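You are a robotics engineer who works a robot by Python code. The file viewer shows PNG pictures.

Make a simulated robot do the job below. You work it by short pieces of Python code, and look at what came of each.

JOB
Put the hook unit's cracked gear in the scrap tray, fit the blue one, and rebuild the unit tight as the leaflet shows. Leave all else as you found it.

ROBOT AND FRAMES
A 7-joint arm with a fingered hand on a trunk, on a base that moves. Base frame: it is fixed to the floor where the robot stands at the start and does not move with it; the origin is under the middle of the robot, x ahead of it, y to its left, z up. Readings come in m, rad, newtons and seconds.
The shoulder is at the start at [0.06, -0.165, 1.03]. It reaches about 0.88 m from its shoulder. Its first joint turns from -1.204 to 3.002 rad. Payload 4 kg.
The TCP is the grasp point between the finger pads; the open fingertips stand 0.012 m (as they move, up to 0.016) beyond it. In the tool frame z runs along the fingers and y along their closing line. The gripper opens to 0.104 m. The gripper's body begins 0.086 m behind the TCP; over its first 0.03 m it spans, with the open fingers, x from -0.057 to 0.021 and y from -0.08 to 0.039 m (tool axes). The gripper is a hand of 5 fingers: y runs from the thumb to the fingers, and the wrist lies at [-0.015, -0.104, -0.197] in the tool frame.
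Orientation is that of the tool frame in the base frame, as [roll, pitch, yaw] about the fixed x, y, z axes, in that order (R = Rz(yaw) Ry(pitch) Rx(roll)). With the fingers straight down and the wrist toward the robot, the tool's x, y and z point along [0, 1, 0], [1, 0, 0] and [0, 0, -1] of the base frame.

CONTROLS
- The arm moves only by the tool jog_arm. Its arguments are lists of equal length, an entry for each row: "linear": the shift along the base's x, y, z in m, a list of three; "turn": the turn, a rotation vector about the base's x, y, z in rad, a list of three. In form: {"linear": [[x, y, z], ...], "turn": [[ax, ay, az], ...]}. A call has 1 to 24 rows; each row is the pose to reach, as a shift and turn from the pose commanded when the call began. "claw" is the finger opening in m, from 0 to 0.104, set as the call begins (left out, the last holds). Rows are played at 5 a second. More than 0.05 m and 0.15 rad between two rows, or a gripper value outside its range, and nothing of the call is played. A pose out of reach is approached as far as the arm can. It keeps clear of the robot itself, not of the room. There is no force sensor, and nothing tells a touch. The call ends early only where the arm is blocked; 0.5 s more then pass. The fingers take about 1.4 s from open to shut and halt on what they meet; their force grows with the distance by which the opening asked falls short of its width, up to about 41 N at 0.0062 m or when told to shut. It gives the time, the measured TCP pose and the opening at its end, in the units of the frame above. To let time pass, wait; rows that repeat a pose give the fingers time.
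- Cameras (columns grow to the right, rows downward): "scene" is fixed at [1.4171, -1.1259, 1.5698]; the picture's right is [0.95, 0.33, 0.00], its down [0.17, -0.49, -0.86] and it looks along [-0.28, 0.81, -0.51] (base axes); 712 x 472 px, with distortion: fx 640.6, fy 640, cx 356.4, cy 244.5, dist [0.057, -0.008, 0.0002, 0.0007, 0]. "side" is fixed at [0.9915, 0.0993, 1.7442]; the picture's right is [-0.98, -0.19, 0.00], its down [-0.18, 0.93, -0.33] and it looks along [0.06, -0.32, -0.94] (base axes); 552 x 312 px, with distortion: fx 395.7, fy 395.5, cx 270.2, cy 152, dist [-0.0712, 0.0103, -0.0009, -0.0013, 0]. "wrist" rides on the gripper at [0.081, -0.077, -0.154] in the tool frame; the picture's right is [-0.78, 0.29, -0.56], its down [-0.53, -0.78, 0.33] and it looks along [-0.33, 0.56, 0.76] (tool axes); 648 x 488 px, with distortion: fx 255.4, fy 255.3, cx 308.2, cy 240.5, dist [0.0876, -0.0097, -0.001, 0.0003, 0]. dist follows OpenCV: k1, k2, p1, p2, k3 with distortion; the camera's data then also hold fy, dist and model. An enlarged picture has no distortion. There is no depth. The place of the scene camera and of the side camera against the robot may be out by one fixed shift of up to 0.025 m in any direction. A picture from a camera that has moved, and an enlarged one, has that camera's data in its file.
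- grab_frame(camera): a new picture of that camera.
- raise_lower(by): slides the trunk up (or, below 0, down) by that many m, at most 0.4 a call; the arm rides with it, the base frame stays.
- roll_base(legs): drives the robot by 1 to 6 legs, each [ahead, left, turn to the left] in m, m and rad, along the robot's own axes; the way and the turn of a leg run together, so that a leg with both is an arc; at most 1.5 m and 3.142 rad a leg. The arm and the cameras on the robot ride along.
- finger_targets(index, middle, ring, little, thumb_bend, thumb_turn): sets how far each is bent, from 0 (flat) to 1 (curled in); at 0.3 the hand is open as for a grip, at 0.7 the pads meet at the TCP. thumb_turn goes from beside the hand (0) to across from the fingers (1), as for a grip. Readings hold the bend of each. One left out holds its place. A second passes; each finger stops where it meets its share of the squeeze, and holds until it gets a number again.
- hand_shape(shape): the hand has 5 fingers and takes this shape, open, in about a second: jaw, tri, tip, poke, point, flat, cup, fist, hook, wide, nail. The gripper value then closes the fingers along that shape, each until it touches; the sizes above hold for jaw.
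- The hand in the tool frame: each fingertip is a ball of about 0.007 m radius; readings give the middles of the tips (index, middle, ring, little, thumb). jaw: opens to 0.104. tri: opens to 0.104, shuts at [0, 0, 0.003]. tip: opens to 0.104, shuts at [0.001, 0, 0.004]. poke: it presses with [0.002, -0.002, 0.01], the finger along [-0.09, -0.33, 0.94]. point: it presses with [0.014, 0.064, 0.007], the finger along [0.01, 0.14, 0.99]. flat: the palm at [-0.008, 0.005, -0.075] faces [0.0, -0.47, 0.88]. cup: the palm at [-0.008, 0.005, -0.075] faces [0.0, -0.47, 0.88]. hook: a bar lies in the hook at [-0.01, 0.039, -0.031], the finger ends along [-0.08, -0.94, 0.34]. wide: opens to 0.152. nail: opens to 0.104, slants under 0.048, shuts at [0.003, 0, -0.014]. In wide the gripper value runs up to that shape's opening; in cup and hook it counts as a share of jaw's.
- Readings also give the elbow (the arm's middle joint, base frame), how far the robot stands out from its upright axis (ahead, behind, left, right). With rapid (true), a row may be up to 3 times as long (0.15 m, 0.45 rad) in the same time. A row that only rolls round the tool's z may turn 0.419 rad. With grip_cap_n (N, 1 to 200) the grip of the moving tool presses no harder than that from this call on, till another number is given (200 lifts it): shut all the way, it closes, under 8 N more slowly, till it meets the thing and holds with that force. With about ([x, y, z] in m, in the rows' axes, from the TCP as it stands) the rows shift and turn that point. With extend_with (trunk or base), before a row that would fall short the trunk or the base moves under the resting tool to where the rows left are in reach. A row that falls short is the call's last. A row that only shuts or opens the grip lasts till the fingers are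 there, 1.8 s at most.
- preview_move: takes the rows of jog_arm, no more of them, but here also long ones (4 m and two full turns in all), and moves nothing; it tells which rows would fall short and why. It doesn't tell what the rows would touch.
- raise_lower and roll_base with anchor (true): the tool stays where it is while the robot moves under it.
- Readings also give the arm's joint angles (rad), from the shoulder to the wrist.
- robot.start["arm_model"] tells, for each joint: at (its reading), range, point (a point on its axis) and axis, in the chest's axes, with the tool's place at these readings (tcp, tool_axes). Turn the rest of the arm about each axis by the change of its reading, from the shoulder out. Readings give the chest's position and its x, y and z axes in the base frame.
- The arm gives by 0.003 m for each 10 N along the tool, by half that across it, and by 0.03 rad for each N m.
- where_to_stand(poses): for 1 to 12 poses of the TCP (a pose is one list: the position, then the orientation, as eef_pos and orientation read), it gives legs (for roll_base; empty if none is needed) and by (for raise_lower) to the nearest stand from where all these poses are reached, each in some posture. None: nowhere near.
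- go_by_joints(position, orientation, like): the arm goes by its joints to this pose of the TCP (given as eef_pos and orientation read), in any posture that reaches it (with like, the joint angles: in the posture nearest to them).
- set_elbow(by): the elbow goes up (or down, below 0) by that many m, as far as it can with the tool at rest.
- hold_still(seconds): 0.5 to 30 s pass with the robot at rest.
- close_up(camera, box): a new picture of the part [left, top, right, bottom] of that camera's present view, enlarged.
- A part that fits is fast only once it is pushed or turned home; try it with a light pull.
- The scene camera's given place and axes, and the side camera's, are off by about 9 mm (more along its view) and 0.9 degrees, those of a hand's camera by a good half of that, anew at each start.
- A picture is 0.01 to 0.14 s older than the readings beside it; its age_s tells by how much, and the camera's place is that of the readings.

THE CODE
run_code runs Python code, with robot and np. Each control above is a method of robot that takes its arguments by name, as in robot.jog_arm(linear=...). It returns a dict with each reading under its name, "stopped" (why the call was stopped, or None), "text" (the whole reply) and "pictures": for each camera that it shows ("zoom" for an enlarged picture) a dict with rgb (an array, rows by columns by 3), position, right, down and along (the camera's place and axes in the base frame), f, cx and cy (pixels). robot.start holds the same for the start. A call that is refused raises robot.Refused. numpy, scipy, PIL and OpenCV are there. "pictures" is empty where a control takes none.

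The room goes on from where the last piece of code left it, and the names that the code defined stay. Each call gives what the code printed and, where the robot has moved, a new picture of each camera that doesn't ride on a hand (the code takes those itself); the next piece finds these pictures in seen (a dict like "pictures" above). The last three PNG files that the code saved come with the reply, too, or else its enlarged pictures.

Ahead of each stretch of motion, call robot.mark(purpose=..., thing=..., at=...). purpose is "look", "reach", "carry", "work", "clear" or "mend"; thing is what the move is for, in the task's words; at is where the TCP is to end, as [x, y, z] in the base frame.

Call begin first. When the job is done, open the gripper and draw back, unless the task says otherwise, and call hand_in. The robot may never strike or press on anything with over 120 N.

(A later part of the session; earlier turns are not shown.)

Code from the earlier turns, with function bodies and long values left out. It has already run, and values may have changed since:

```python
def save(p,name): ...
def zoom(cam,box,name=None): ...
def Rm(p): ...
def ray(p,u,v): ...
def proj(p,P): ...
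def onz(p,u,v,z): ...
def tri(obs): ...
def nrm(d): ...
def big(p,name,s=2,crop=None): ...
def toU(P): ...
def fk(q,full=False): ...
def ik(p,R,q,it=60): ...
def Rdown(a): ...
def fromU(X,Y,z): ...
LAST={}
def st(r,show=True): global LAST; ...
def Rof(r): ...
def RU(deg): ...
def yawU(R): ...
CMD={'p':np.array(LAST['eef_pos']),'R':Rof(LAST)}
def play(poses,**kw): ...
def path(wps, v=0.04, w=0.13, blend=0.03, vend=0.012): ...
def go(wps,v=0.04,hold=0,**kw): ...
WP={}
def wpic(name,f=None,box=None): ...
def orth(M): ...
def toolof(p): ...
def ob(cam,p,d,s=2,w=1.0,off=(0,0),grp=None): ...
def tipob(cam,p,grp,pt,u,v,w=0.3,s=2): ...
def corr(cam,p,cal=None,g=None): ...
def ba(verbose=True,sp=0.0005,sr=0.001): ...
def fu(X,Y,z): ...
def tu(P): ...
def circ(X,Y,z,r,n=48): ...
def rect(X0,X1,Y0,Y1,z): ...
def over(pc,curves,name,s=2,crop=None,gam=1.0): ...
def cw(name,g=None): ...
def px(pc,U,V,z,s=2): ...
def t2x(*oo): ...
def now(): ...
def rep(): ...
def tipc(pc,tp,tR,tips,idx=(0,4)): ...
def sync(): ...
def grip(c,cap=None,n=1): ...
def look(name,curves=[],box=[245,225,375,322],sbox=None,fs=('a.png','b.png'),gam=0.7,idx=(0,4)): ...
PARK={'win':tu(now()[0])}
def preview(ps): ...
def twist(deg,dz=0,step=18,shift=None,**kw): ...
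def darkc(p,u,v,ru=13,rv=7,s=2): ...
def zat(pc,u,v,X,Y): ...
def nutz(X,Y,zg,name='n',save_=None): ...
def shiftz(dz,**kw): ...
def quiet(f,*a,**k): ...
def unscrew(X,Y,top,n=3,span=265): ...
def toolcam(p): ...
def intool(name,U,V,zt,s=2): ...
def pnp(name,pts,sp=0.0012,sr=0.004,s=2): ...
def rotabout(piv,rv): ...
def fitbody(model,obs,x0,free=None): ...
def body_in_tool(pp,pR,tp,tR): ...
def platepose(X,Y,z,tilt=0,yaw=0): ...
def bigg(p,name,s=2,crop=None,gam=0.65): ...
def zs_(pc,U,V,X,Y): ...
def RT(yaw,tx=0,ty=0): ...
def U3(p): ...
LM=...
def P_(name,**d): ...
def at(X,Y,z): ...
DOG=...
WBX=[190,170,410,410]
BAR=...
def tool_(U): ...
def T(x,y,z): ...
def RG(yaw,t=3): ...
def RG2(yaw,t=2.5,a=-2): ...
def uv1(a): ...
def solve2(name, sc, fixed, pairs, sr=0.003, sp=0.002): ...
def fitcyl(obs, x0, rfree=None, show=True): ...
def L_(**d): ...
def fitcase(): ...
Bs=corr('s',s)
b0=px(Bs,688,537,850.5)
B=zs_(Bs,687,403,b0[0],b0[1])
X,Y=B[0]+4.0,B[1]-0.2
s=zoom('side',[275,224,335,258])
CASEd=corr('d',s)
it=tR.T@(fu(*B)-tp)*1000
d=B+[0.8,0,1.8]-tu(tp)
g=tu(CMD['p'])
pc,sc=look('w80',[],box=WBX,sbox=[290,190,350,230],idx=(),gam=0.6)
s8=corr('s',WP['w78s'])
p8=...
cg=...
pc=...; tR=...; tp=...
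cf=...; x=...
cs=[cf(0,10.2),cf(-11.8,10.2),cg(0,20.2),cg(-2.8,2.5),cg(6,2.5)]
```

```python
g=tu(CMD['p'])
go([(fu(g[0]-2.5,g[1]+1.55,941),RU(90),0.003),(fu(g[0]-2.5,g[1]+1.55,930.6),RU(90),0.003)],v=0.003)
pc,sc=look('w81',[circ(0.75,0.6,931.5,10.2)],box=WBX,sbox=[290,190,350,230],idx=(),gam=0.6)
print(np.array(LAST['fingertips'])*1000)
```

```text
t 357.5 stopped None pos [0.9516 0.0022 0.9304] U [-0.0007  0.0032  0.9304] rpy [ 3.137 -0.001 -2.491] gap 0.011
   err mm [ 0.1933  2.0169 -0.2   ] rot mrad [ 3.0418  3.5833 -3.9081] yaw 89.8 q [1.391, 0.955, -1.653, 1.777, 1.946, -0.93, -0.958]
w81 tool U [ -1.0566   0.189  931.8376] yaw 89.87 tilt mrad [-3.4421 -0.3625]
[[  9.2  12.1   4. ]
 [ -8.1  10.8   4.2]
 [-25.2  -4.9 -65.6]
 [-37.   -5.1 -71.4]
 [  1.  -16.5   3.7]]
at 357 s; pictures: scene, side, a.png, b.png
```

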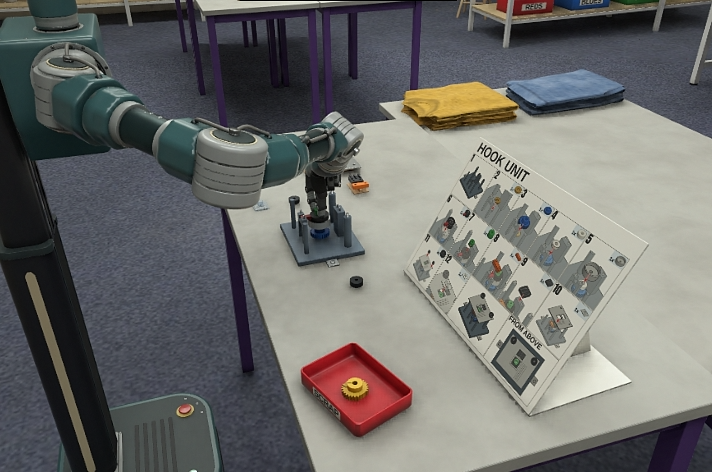

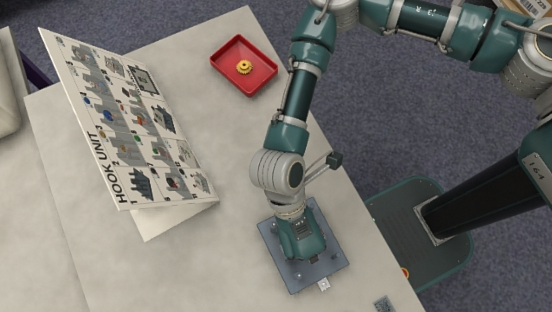

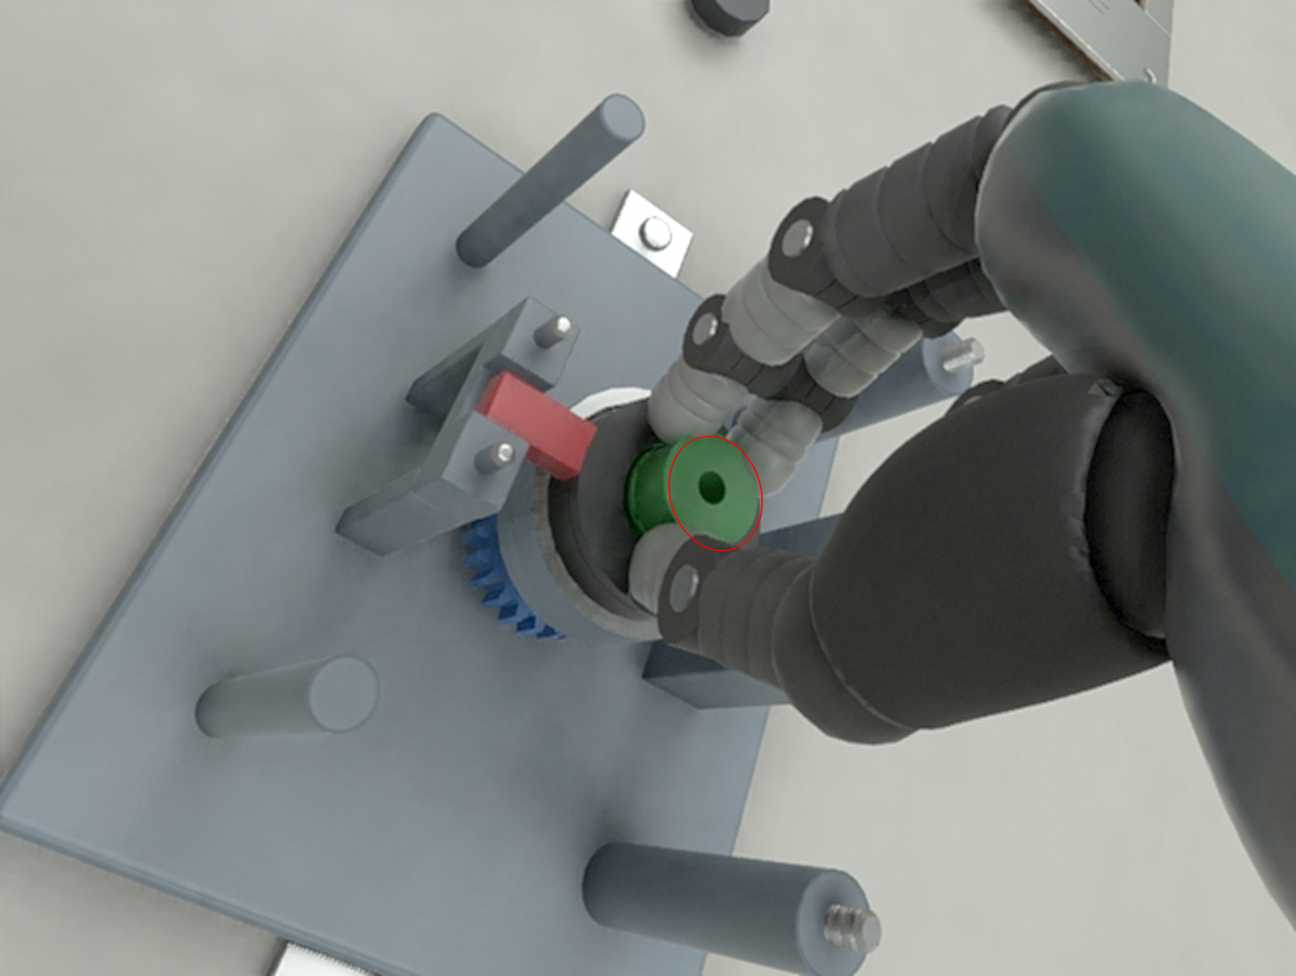

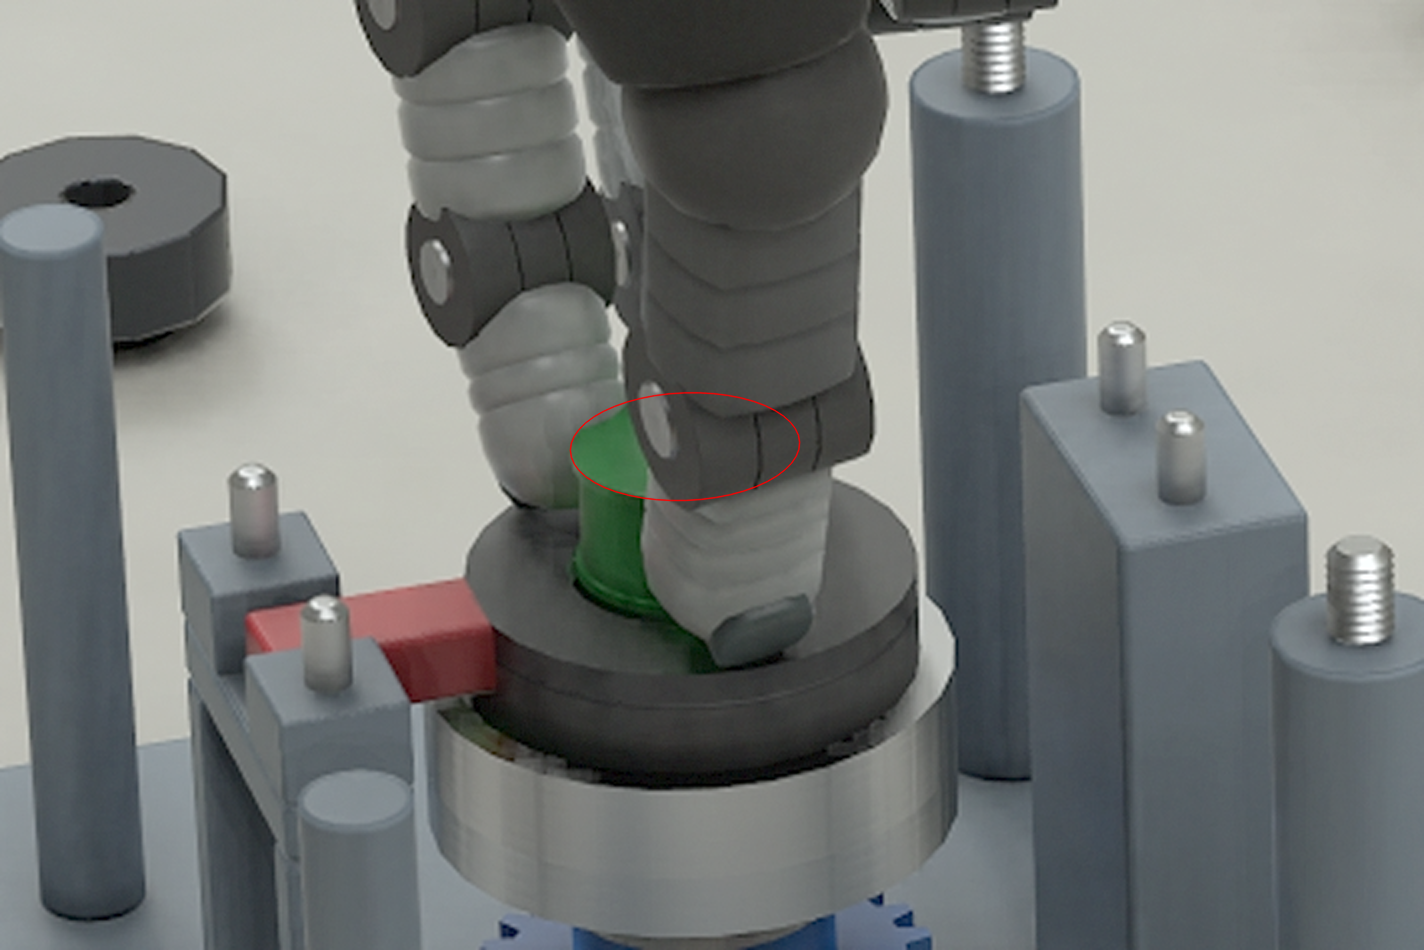

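```python
robot.mark(purpose='clear',thing='bobbin',at=[float(a) for a in fu(0,0,962)])
grip(0.034)
g=tu(CMD['p'])
go([(fu(g[0],g[1],965),RU(90),0.02)],v=0.02)
pc,sc=look('w82',[circ(0.75,0.6,928,10.2)],box=WBX,sbox=[290,190,350,230],idx=(),gam=0.6,fs=('a.png','c.png'))
print(px(sc,690,483,928))
robot.mark(purpose='reach',thing='orange bar',at=[float(a) for a in fu(-199,161,870.6)])
st(robot.hand_shape(shape='tip'))
g=PARK['bar']
go([(fu(-30,25,975),RU(80)),(fu(-160,135,950),RU(15)),(fu(g[0],g[1],915),RU(0)),(fu(g[0],g[1],886),RU(0),0.015)],v=0.045,claw=0.054)
pc,sc=look('w83',[],box=WBX,sbox=[330,160,390,200],idx=(0,4))
print(BAR,DOG)
```

```text
t 359.0 stopped None pos [0.951  0.0001 0.9311] U [0.0006 0.0015 0.9311] rpy [ 3.137 -0.003 -2.491] gap 0.0343
   err mm [-0.4067 -0.0831  0.5   ] rot mrad [ 1.8274  5.1723 -3.9127] yaw 89.8 q [1.391, 0.955, -1.653, 1.777, 1.946, -0.929, -0.96]
   tips [  7.9  24.3   3.7  -7.7  25.    3.1 -25.   -7.2 -56.4 -35.5  -8.1 -62.8   0.3 -24.9   3.1]
t 360.2 stopped None pos [0.9504 0.002  0.9659] U [-0.0013  0.0022  0.9659] rpy [ 3.137 -0.001 -2.491] gap 0.0342
   err mm [-1.0067  1.8169  0.9   ] rot mrad [ 3.0418  3.5833 -3.9081] yaw 89.8 q [1.44, 0.97, -1.616, 1.808, 1.962, -0.988, -0.913]
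w82 tool U [ -1.8395  -0.1606 965.56  ] yaw 89.95 tilt mrad [-4.827  -0.1923]
[  1.3228   0.8036 928.    ]
t 361.1 stopped None pos [0.9504 0.002  0.9657] U [-0.0013  0.0022  0.9657] rpy [ 3.137 -0.003 -2.491] gap 0.098
t 364.7 stopped None pos [0.9558 0.257  0.8871] U [-0.2003  0.1617  0.8871] rpy [-3.137 -0.003  2.226] gap 0.0549
   err mm [-1.0871  2.5192  1.1   ] rot mrad [-0.4177  5.4697  0.7121] yaw 0.0 q [1.393, 0.162, -1.768, 1.307, 0.794, -1.121, 1.407]
w83 tool U [-199.5133  161.3288  885.7882] yaw 0.06 tilt mrad [-2.6356 -3.8696]
{'FL': (-19.8, -7, 0), 'FR': (19.8, -7, 0), 'BL': (-19.8, 7, 0), 'BR': (19.8, 7, 0), 'hL': (-13, 0, 0), 'hR': (13, 0, 0), 'bFL': (-19.8, -7, -9), 'bFR': (19.8, -7, -9), 'bBL': (-19.8, 7, -9), 'bBR': (19.8, 7, -9)} {'FL': (-15, -16, 0), 'FR': (15, -16, 0), 'BL': (-15, 16, 0), 'BR': (15, 16, 0), 'hL': (-9, 8, 0), 'hR': (9, 8, 0), 'bFL': (-15, -16, -8), 'bFR': (15, -16, -8), 'bBL': (-15, 16, -8), 'bBR': (15, 16, -8)}
at 365 s; pictures: scene, side, c.png, a.png, b.png
```

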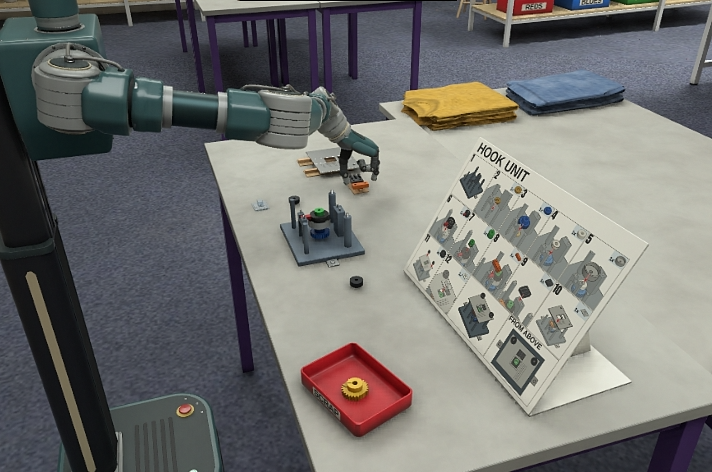

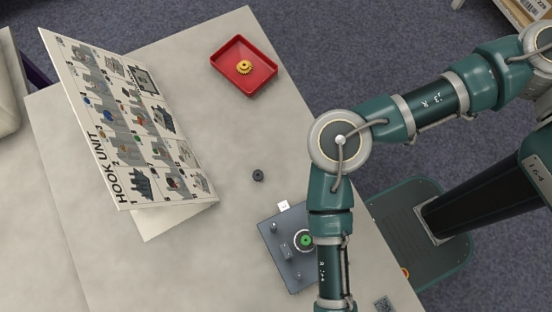

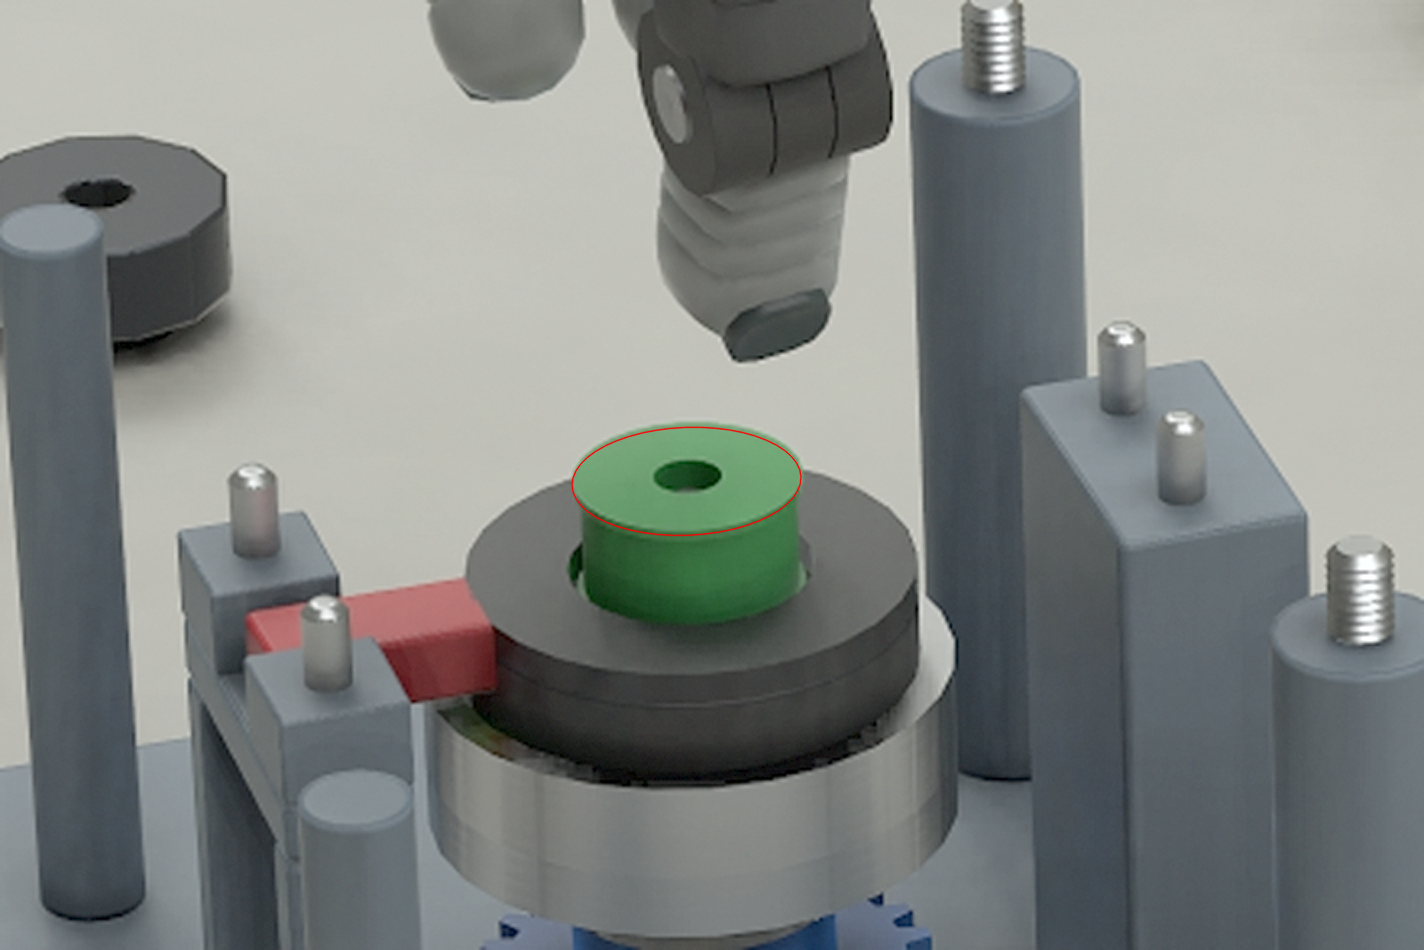

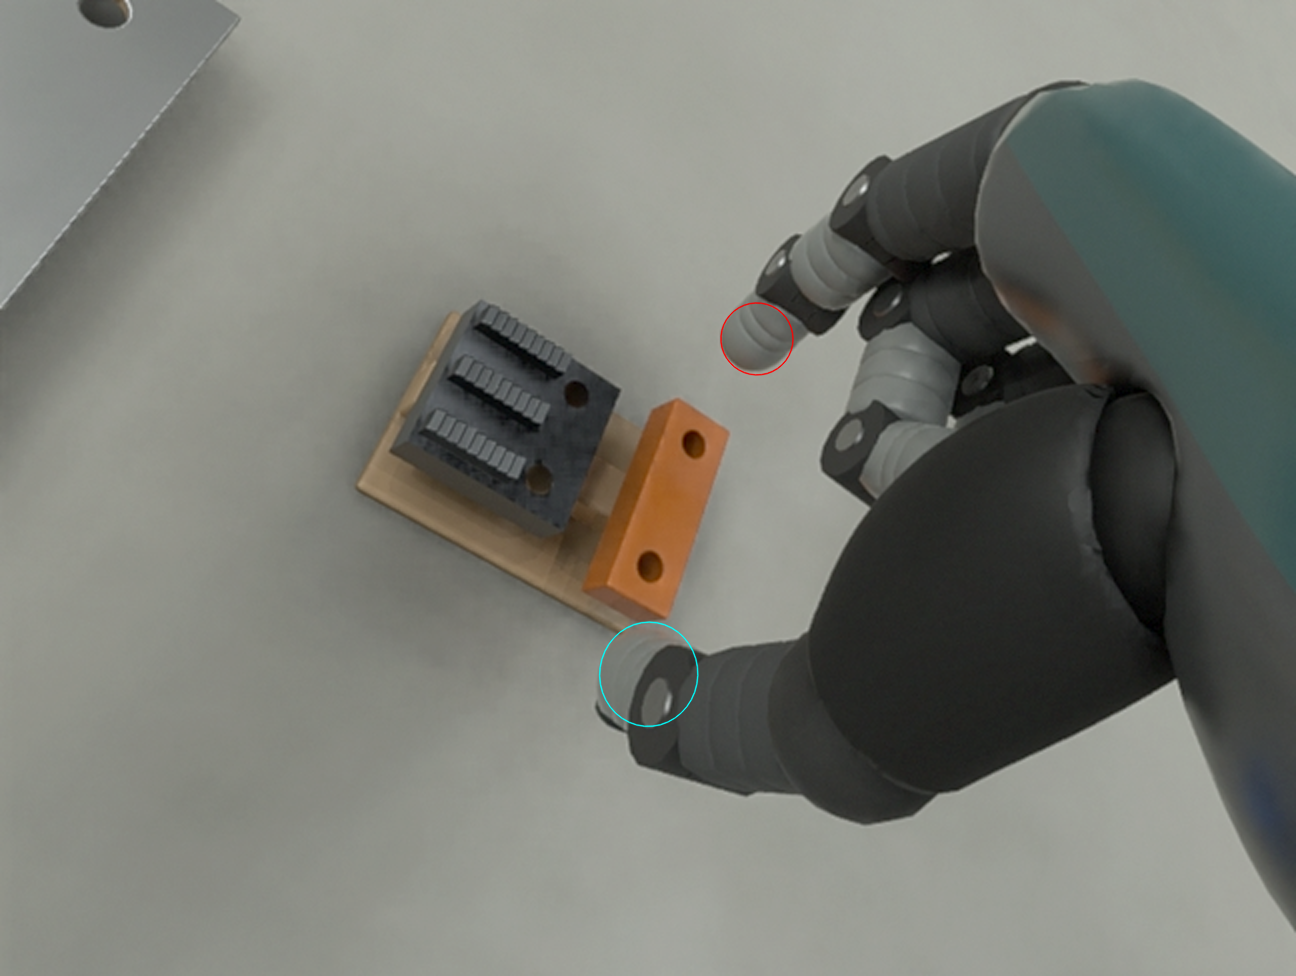

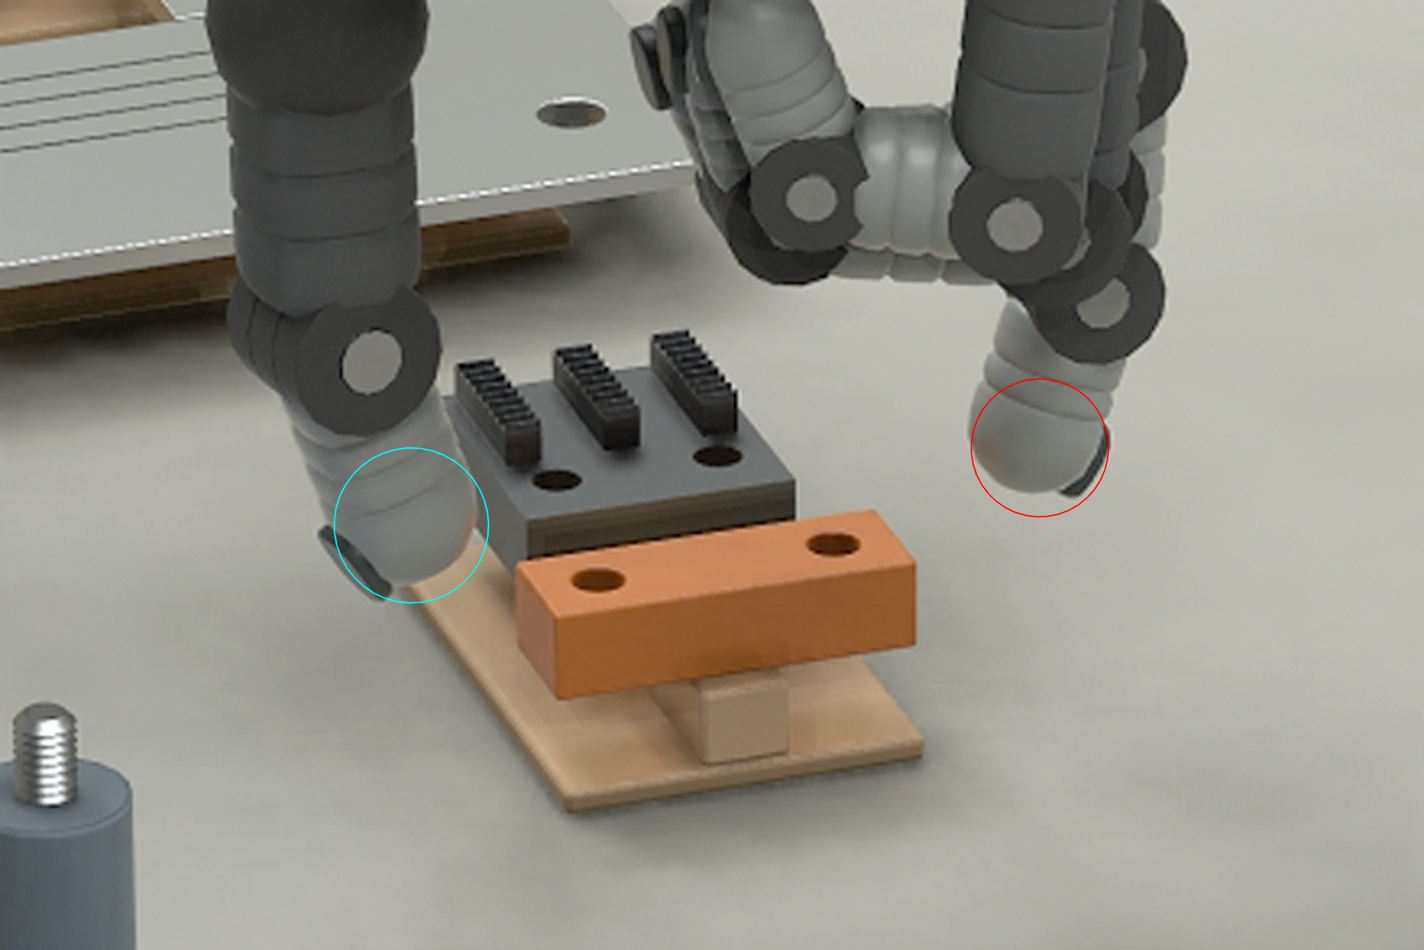

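```python
b1=px(sc,598,580,871.2);b2=px(sc,833,544,871.2);d1=px(sc,557,480,870.2);d2=px(sc,717,455,870.2);ph=px(sc,571,113,864.5)
print(b1,b2,d1,d2,ph)
tp,tR,pc=solve2('w83',sc,[(fu(*b1),(650,566)),(fu(*b2),(694,443)),(fu(*d1),(539,481)),(fu(*d2),(576,394)),(fu(*ph),(105,10))],[((757,337),(1036,430))])
tips=np.array(LAST['fingertips']);print(tips*1000)
for i,a in ((0,(1036,430)),(4,(404,510))):
    P=tp+tR@tips[i];print(tu(P),(proj(sc,P)[0]+.5)*2-.5,a)
print('bar centre',(b1+b2)/2,'yaw',np.degrees(np.arctan2(-(b2-b1)[0],(b2-b1)[1])))
# how it sat in the hand when taken out
print('w37',intool('w37',0,0,0) is None)
bigg(WP['w37'],'a.png');bigg(WP['w37s'],'b.png');bigg(WP['w38'],'c.png')
```

```text
[-203.0585  148.1334  871.2   ] [-203.0366  174.1352  871.2   ] [-229.4449  152.2635  870.2   ] [-229.6171  170.2488  870.2   ] [-330.8104  187.1072  864.5   ]
w83 tool [-203.283   162.7153  885.3329] vs cmd [-5.6712  1.7107 -0.6671] yaw -0.1 tilt [-2.8 -4.5] res [ 1.1  1.   0.4  1.4 -0.4 -2.2 -1.1 -0.7  0.2  0.  -0.8]
[[ -0.7  34.3   4.8]
 [ -9.8  -3.2 -47.3]
 [-24.5  -7.1 -55.1]
 [-36.4  -8.3 -61.9]
 [ -0.4 -34.8   3.1]]
[-202.5362  196.9919  880.3759] [1039.9155  435.4273] (1036, 430)
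[-202.953  127.901  882.389] [412.3627 511.5024] (404, 510)
bar centre [-203.0475  161.1343  871.2   ] yaw -0.04829231675449977
w37 False
at 365 s; pictures: a.png, b.png, c.png
```

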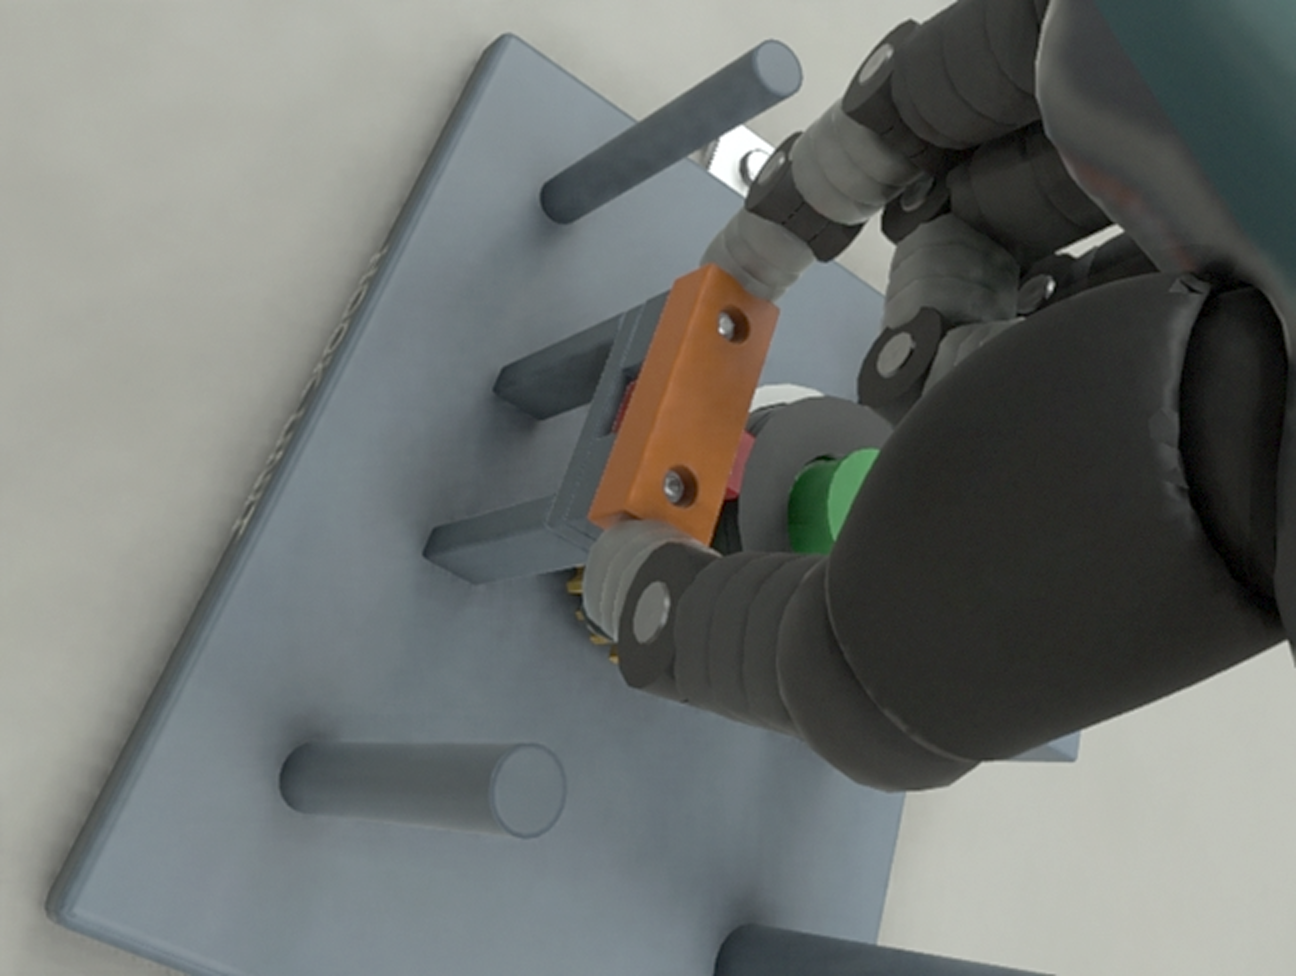

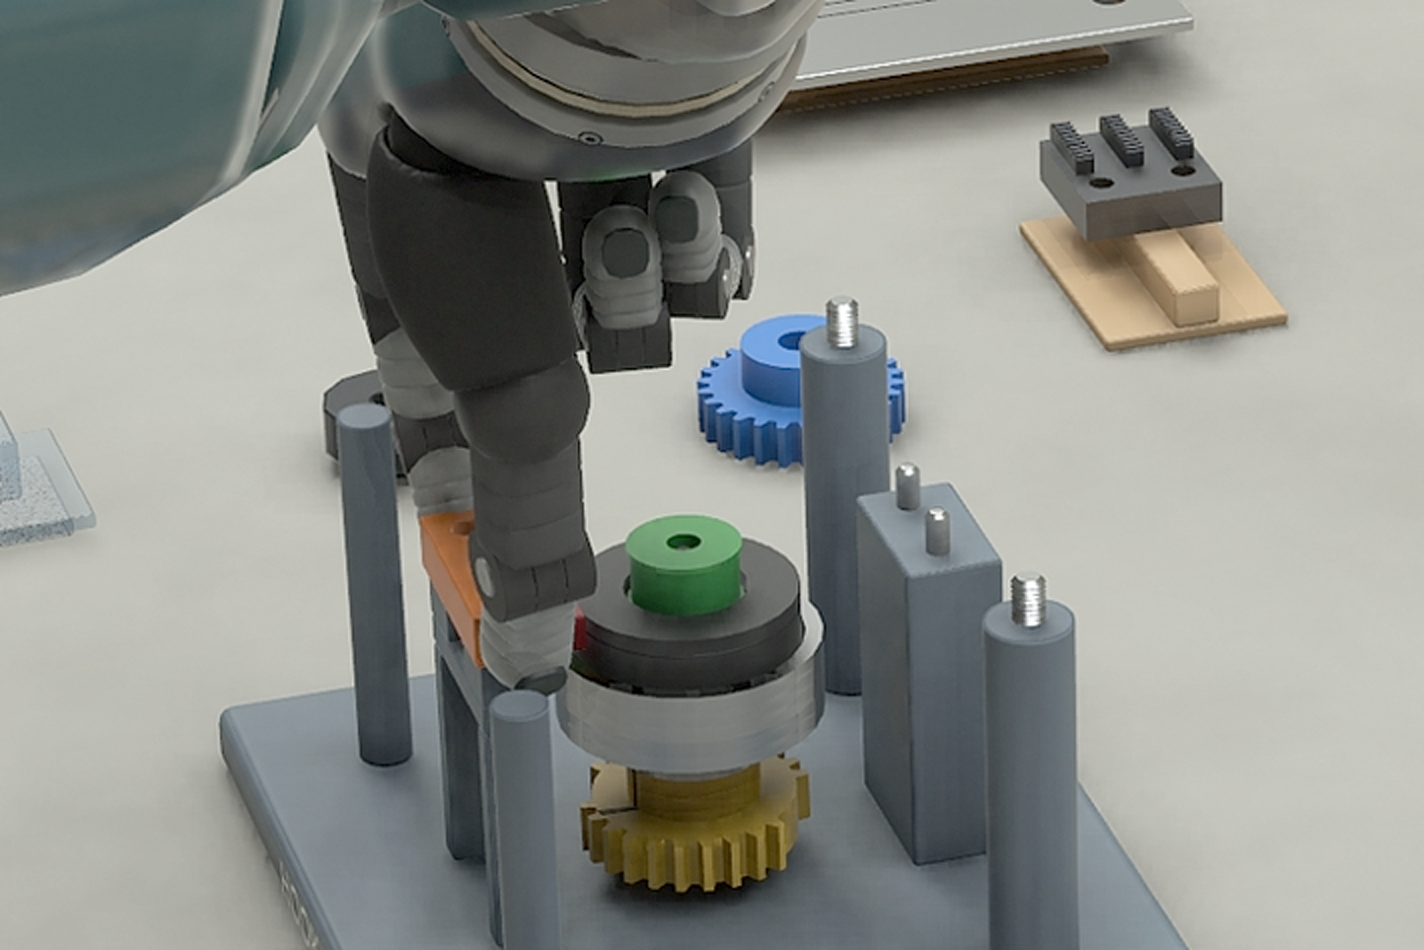

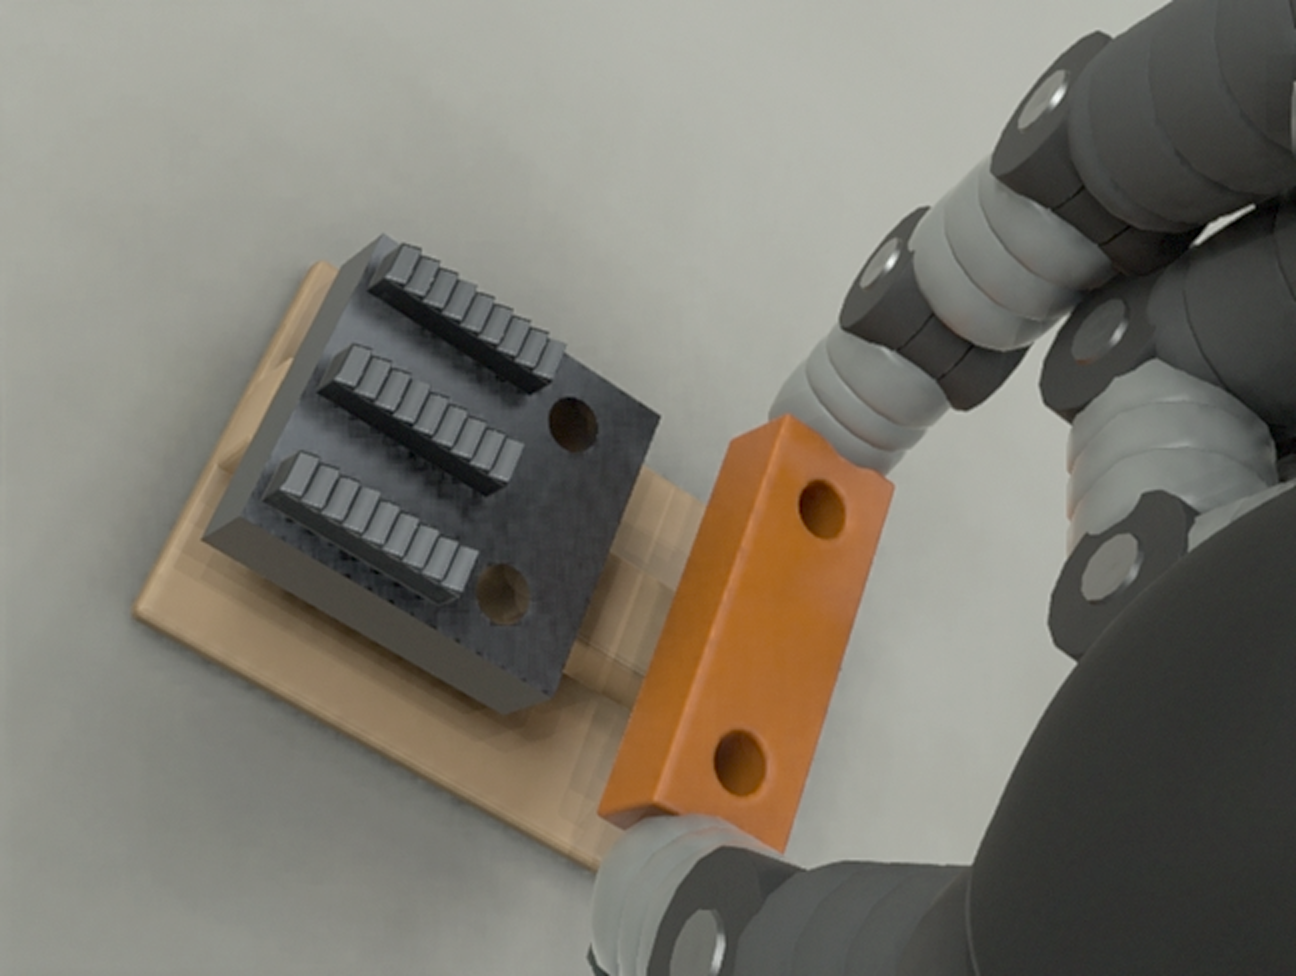

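```python
g=tu(CMD['p'])
go([(fu(g[0]+0.1,g[1]-1.4,g[2]-14.0),RU(0))],v=0.008)
grip(0.0,cap=8)
assert 0.032<LAST['finger_gap']<0.043
wpic('w84',box=WBX)
robot.mark(purpose='carry',thing='orange bar',at=[float(a) for a in fu(0,-35.8,931)])
g=tu(CMD['p'])
go([(fu(g[0],g[1],884),RU(0),0.012),(fu(g[0]+2,g[1]-2,920),RU(2)),(fu(-150,115,962),RU(25)),(fu(-15,-25,972),RU(85)),(fu(2.5,-35.8,960),RU(90)),(fu(2.5,-35.8,944),RU(90),0.01)],v=0.04)
pc,sc=look('w85',[],box=WBX,sbox=[275,190,335,230],idx=())
print(np.array(LAST['fingertips'])*1000)
```

```text
t 365.5 stopped None pos [0.9558 0.2541 0.8716] U [-0.198   0.1599  0.8716] rpy [-3.139  0.     2.224] gap 0.0549
   err mm [-0.0373  0.5508 -0.4   ] rot mrad [-1.577   2.0579 -1.2948] yaw -0.1 q [1.367, 0.161, -1.775, 1.295, 0.77, -1.107, 1.417]
t 367.0 stopped None pos [0.9558 0.2542 0.872 ] U [-0.1981  0.16    0.872 ] rpy [-3.139 -0.001  2.224] gap 0.0355
   err mm [-0.0373  0.6508  0.    ] rot mrad [-0.7832  2.6662 -1.2935] yaw -0.1 q [1.367, 0.161, -1.775, 1.295, 0.77, -1.105, 1.417]
   tips [ -0.3  22.8   4.1  -8.7  -4.6 -53.5 -24.8  -7.3 -60.8 -35.6  -8.8 -66.1   0.5 -26.6   3.2]
t 370.8 stopped None pos [ 0.9218 -0.0233  0.9433] U [ 0.0014 -0.0359  0.9433] rpy [-3.141  0.    -2.49 ] gap 0.0331
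   err mm [-0.7718  0.7855 -0.7   ] rot mrad [-0.4707 -0.3601 -2.9058] yaw 89.8 q [1.47, 1.038, -1.726, 1.937, 1.923, -0.888, -0.881]
w85 tool U [  1.0617 -38.275  944.5951] yaw 89.89 tilt mrad [0.2446 0.1726]
[[ -0.3  22.8   4.1]
 [ -8.   -2.9 -57.6]
 [-25.   -4.9 -65.1]
 [-37.3  -4.8 -70.4]
 [  0.5 -26.6   3.2]]
at 371 s; pictures: scene, side, a.png, b.png
```

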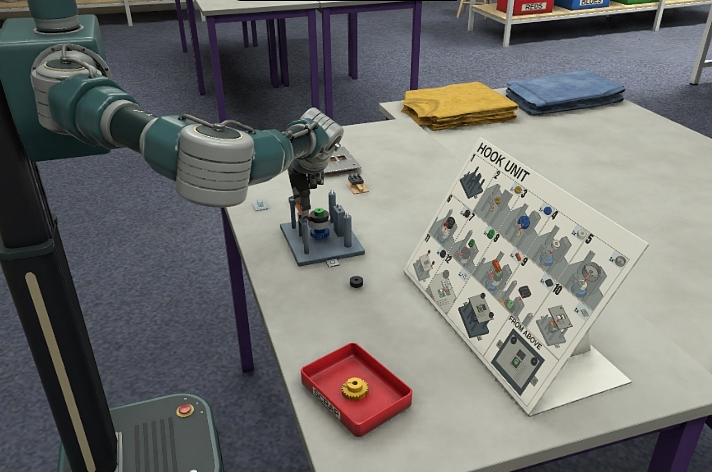

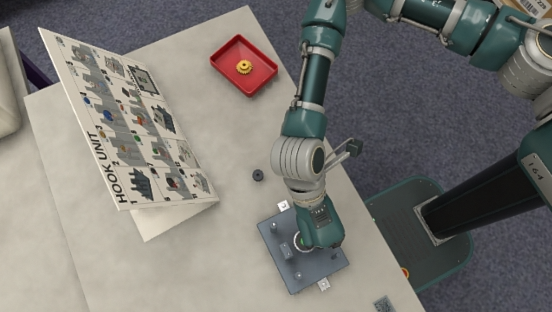

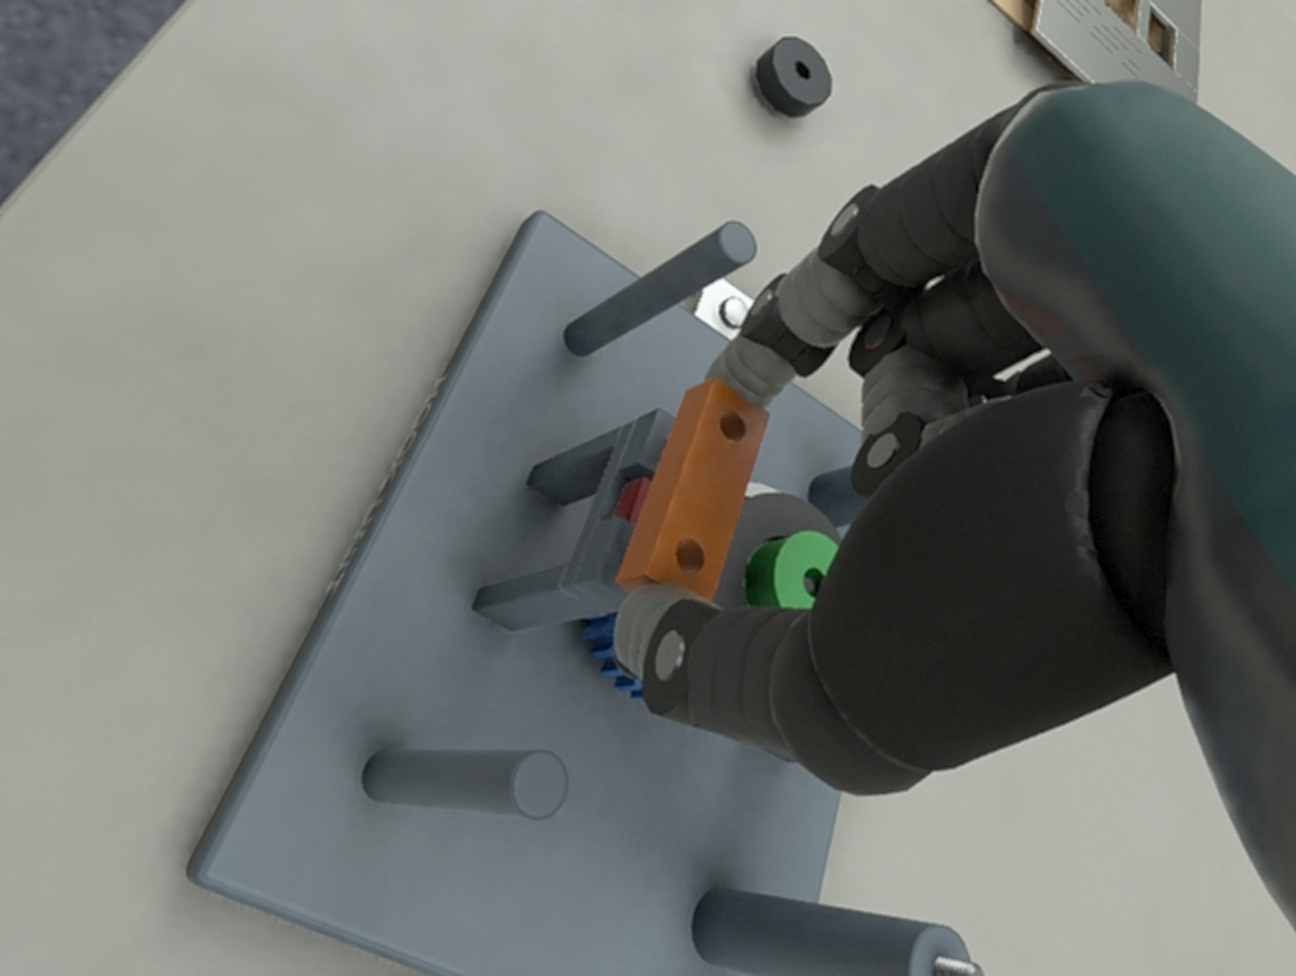

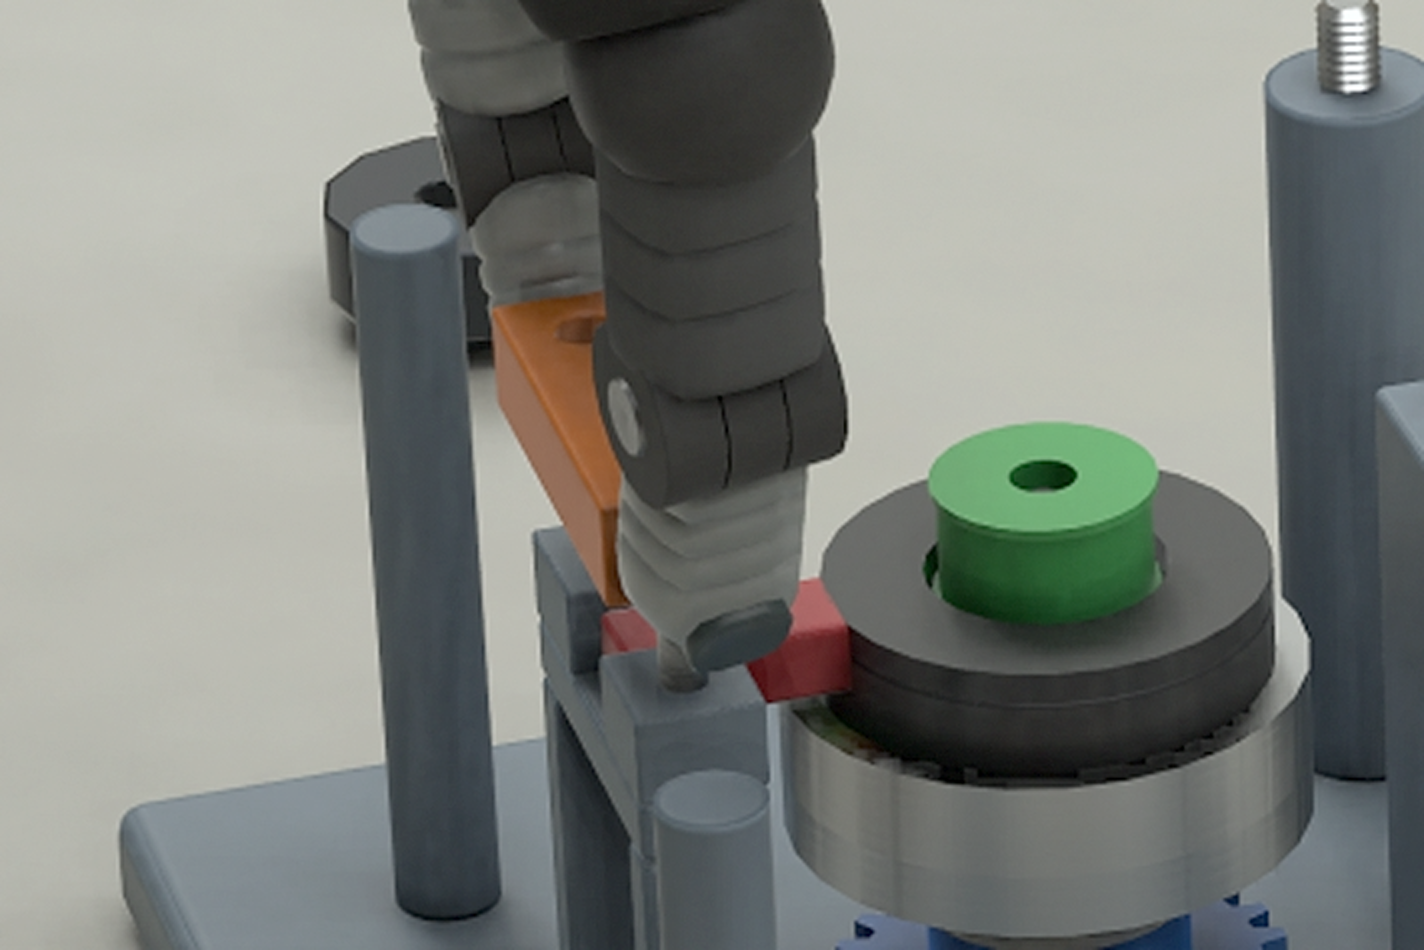

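```python
s6=corr('s',WP['w76s'])
_,_,p6=solve2('w76',s6,L_(postFL=(621,137),postFR=(343,695),boltL=(655,247),gpL=(561,339),gpR=(502,462),studR=(853,934)),[((728,283),(383,53)),((670,652),(678,298))])
U,e=t2x((p6,528,311),(p8,503,320),(s6,179,412));print(U,e);LM['gFL']=fu(*U)
U=px(p6,337,538,862.6);U2=px(p8,322,541,862.6);print(U,U2);LM['legR']=fu(*((U+U2)/2))
U=px(p6,407,407,862.6);U2=px(p8,390,412,862.6);print(U,U2);LM['legL']=fu(*((U+U2)/2))
tp,tR,pc=solve2('w85',sc,L_(postFL=(737,243),postFR=(540,785),boltL=(733,312),gFL=(658,409),legR=(472,605),legL=(527,482)),[((670,652),(625,417))])
bp,bR=fitbody(BAR,[(pc,dict(FL=(714,379),BL=(768,411),hL=(733,426),hR=(690,555),bFR=(617,582),bFL=(686,391))),(sc,dict(FL=(492,308),FR=(603,512),bFL=(497,405),bFR=(606,606),hL=(586,329)))],[0,-36,944,0,0,0])
for x_ in (-13,13): print(bp+bR@[x_,0,-9])
print(tu(LM['gpL']),tu(LM['gpR']))
```

```text
w76 tool [ -1.6766  -0.4931 936.522 ] vs cmd [-4.1766 35.3069 -7.478 ] yaw 90.65 tilt [-7.8  1.8] res [-0.2  0.2 -0.8 -0.5 -0.4 -0.5  1.1 -0.1  1.4  0.9 -0.1  0.2 -1.5  0. ]
[-18.6973 -41.5869 920.5187] [0.05 0.06 0.1 ]
[ 18.1454 -40.8375 862.6   ] [ 18.2746 -40.8785 862.6   ]
[-14.6733 -41.2283 862.6   ] [-14.6373 -41.2255 862.6   ]
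w85 tool [  0.6639 -36.6889 944.3317] vs cmd [-1.8361 -0.8889  0.3317] yaw 89.8 tilt [0.  2.9] res [-0.4  0.6 -0.5 -1.3  1.1 -1.1  0.9  0.2  0.   2.7 -0.6 -1.  -0.1]
body pos [  2.3402 -37.3202 943.7704] rot deg [0.316  0.3431 0.2699] rms 0.96 max 2.3
[-10.7134 -37.3321 934.8483]
[ 15.2858 -37.2093 934.693 ]
[-13.1  -35.75 928.4 ] [ 12.95 -35.75 928.4 ]
at 371 s; pictures: none, as the robot has not moved
```

```python
g=tu(CMD['p'])
go([(fu(g[0]-2.3,g[1]+1.45,941),RU(89.8),0.003),(fu(g[0]-2.3,g[1]+1.45,930.6),RU(89.8),0.003)],v=0.003)
pc,sc=look('w86',[rect(-19.9,19.7,-42.75,-28.75,930.5)],box=WBX,sbox=[275,190,335,230],idx=())
print(np.array(LAST['fingertips'])*1000)
```

```text
t 372.1 stopped None pos [ 0.9223 -0.0196  0.9297] U [-0.0012 -0.0333  0.9297] rpy [-3.141  0.    -2.49 ] gap 0.0331
   err mm [-0.022   1.7781 -0.9   ] rot mrad [-0.4713 -0.3593  0.5848] yaw 89.8 q [1.464, 1.021, -1.761, 1.916, 1.923, -0.855, -0.899]
w86 tool U [ -1.8594 -35.2222 929.6605] yaw 89.87 tilt mrad [-0.417  -0.8852]
[[ -0.3  22.8   4.1]
 [ -8.   -2.9 -57.6]
 [-25.   -4.9 -65.1]
 [-37.3  -4.8 -70.4]
 [  0.5 -26.6   3.2]]
at 372 s; pictures: scene, side, a.png, b.png
```

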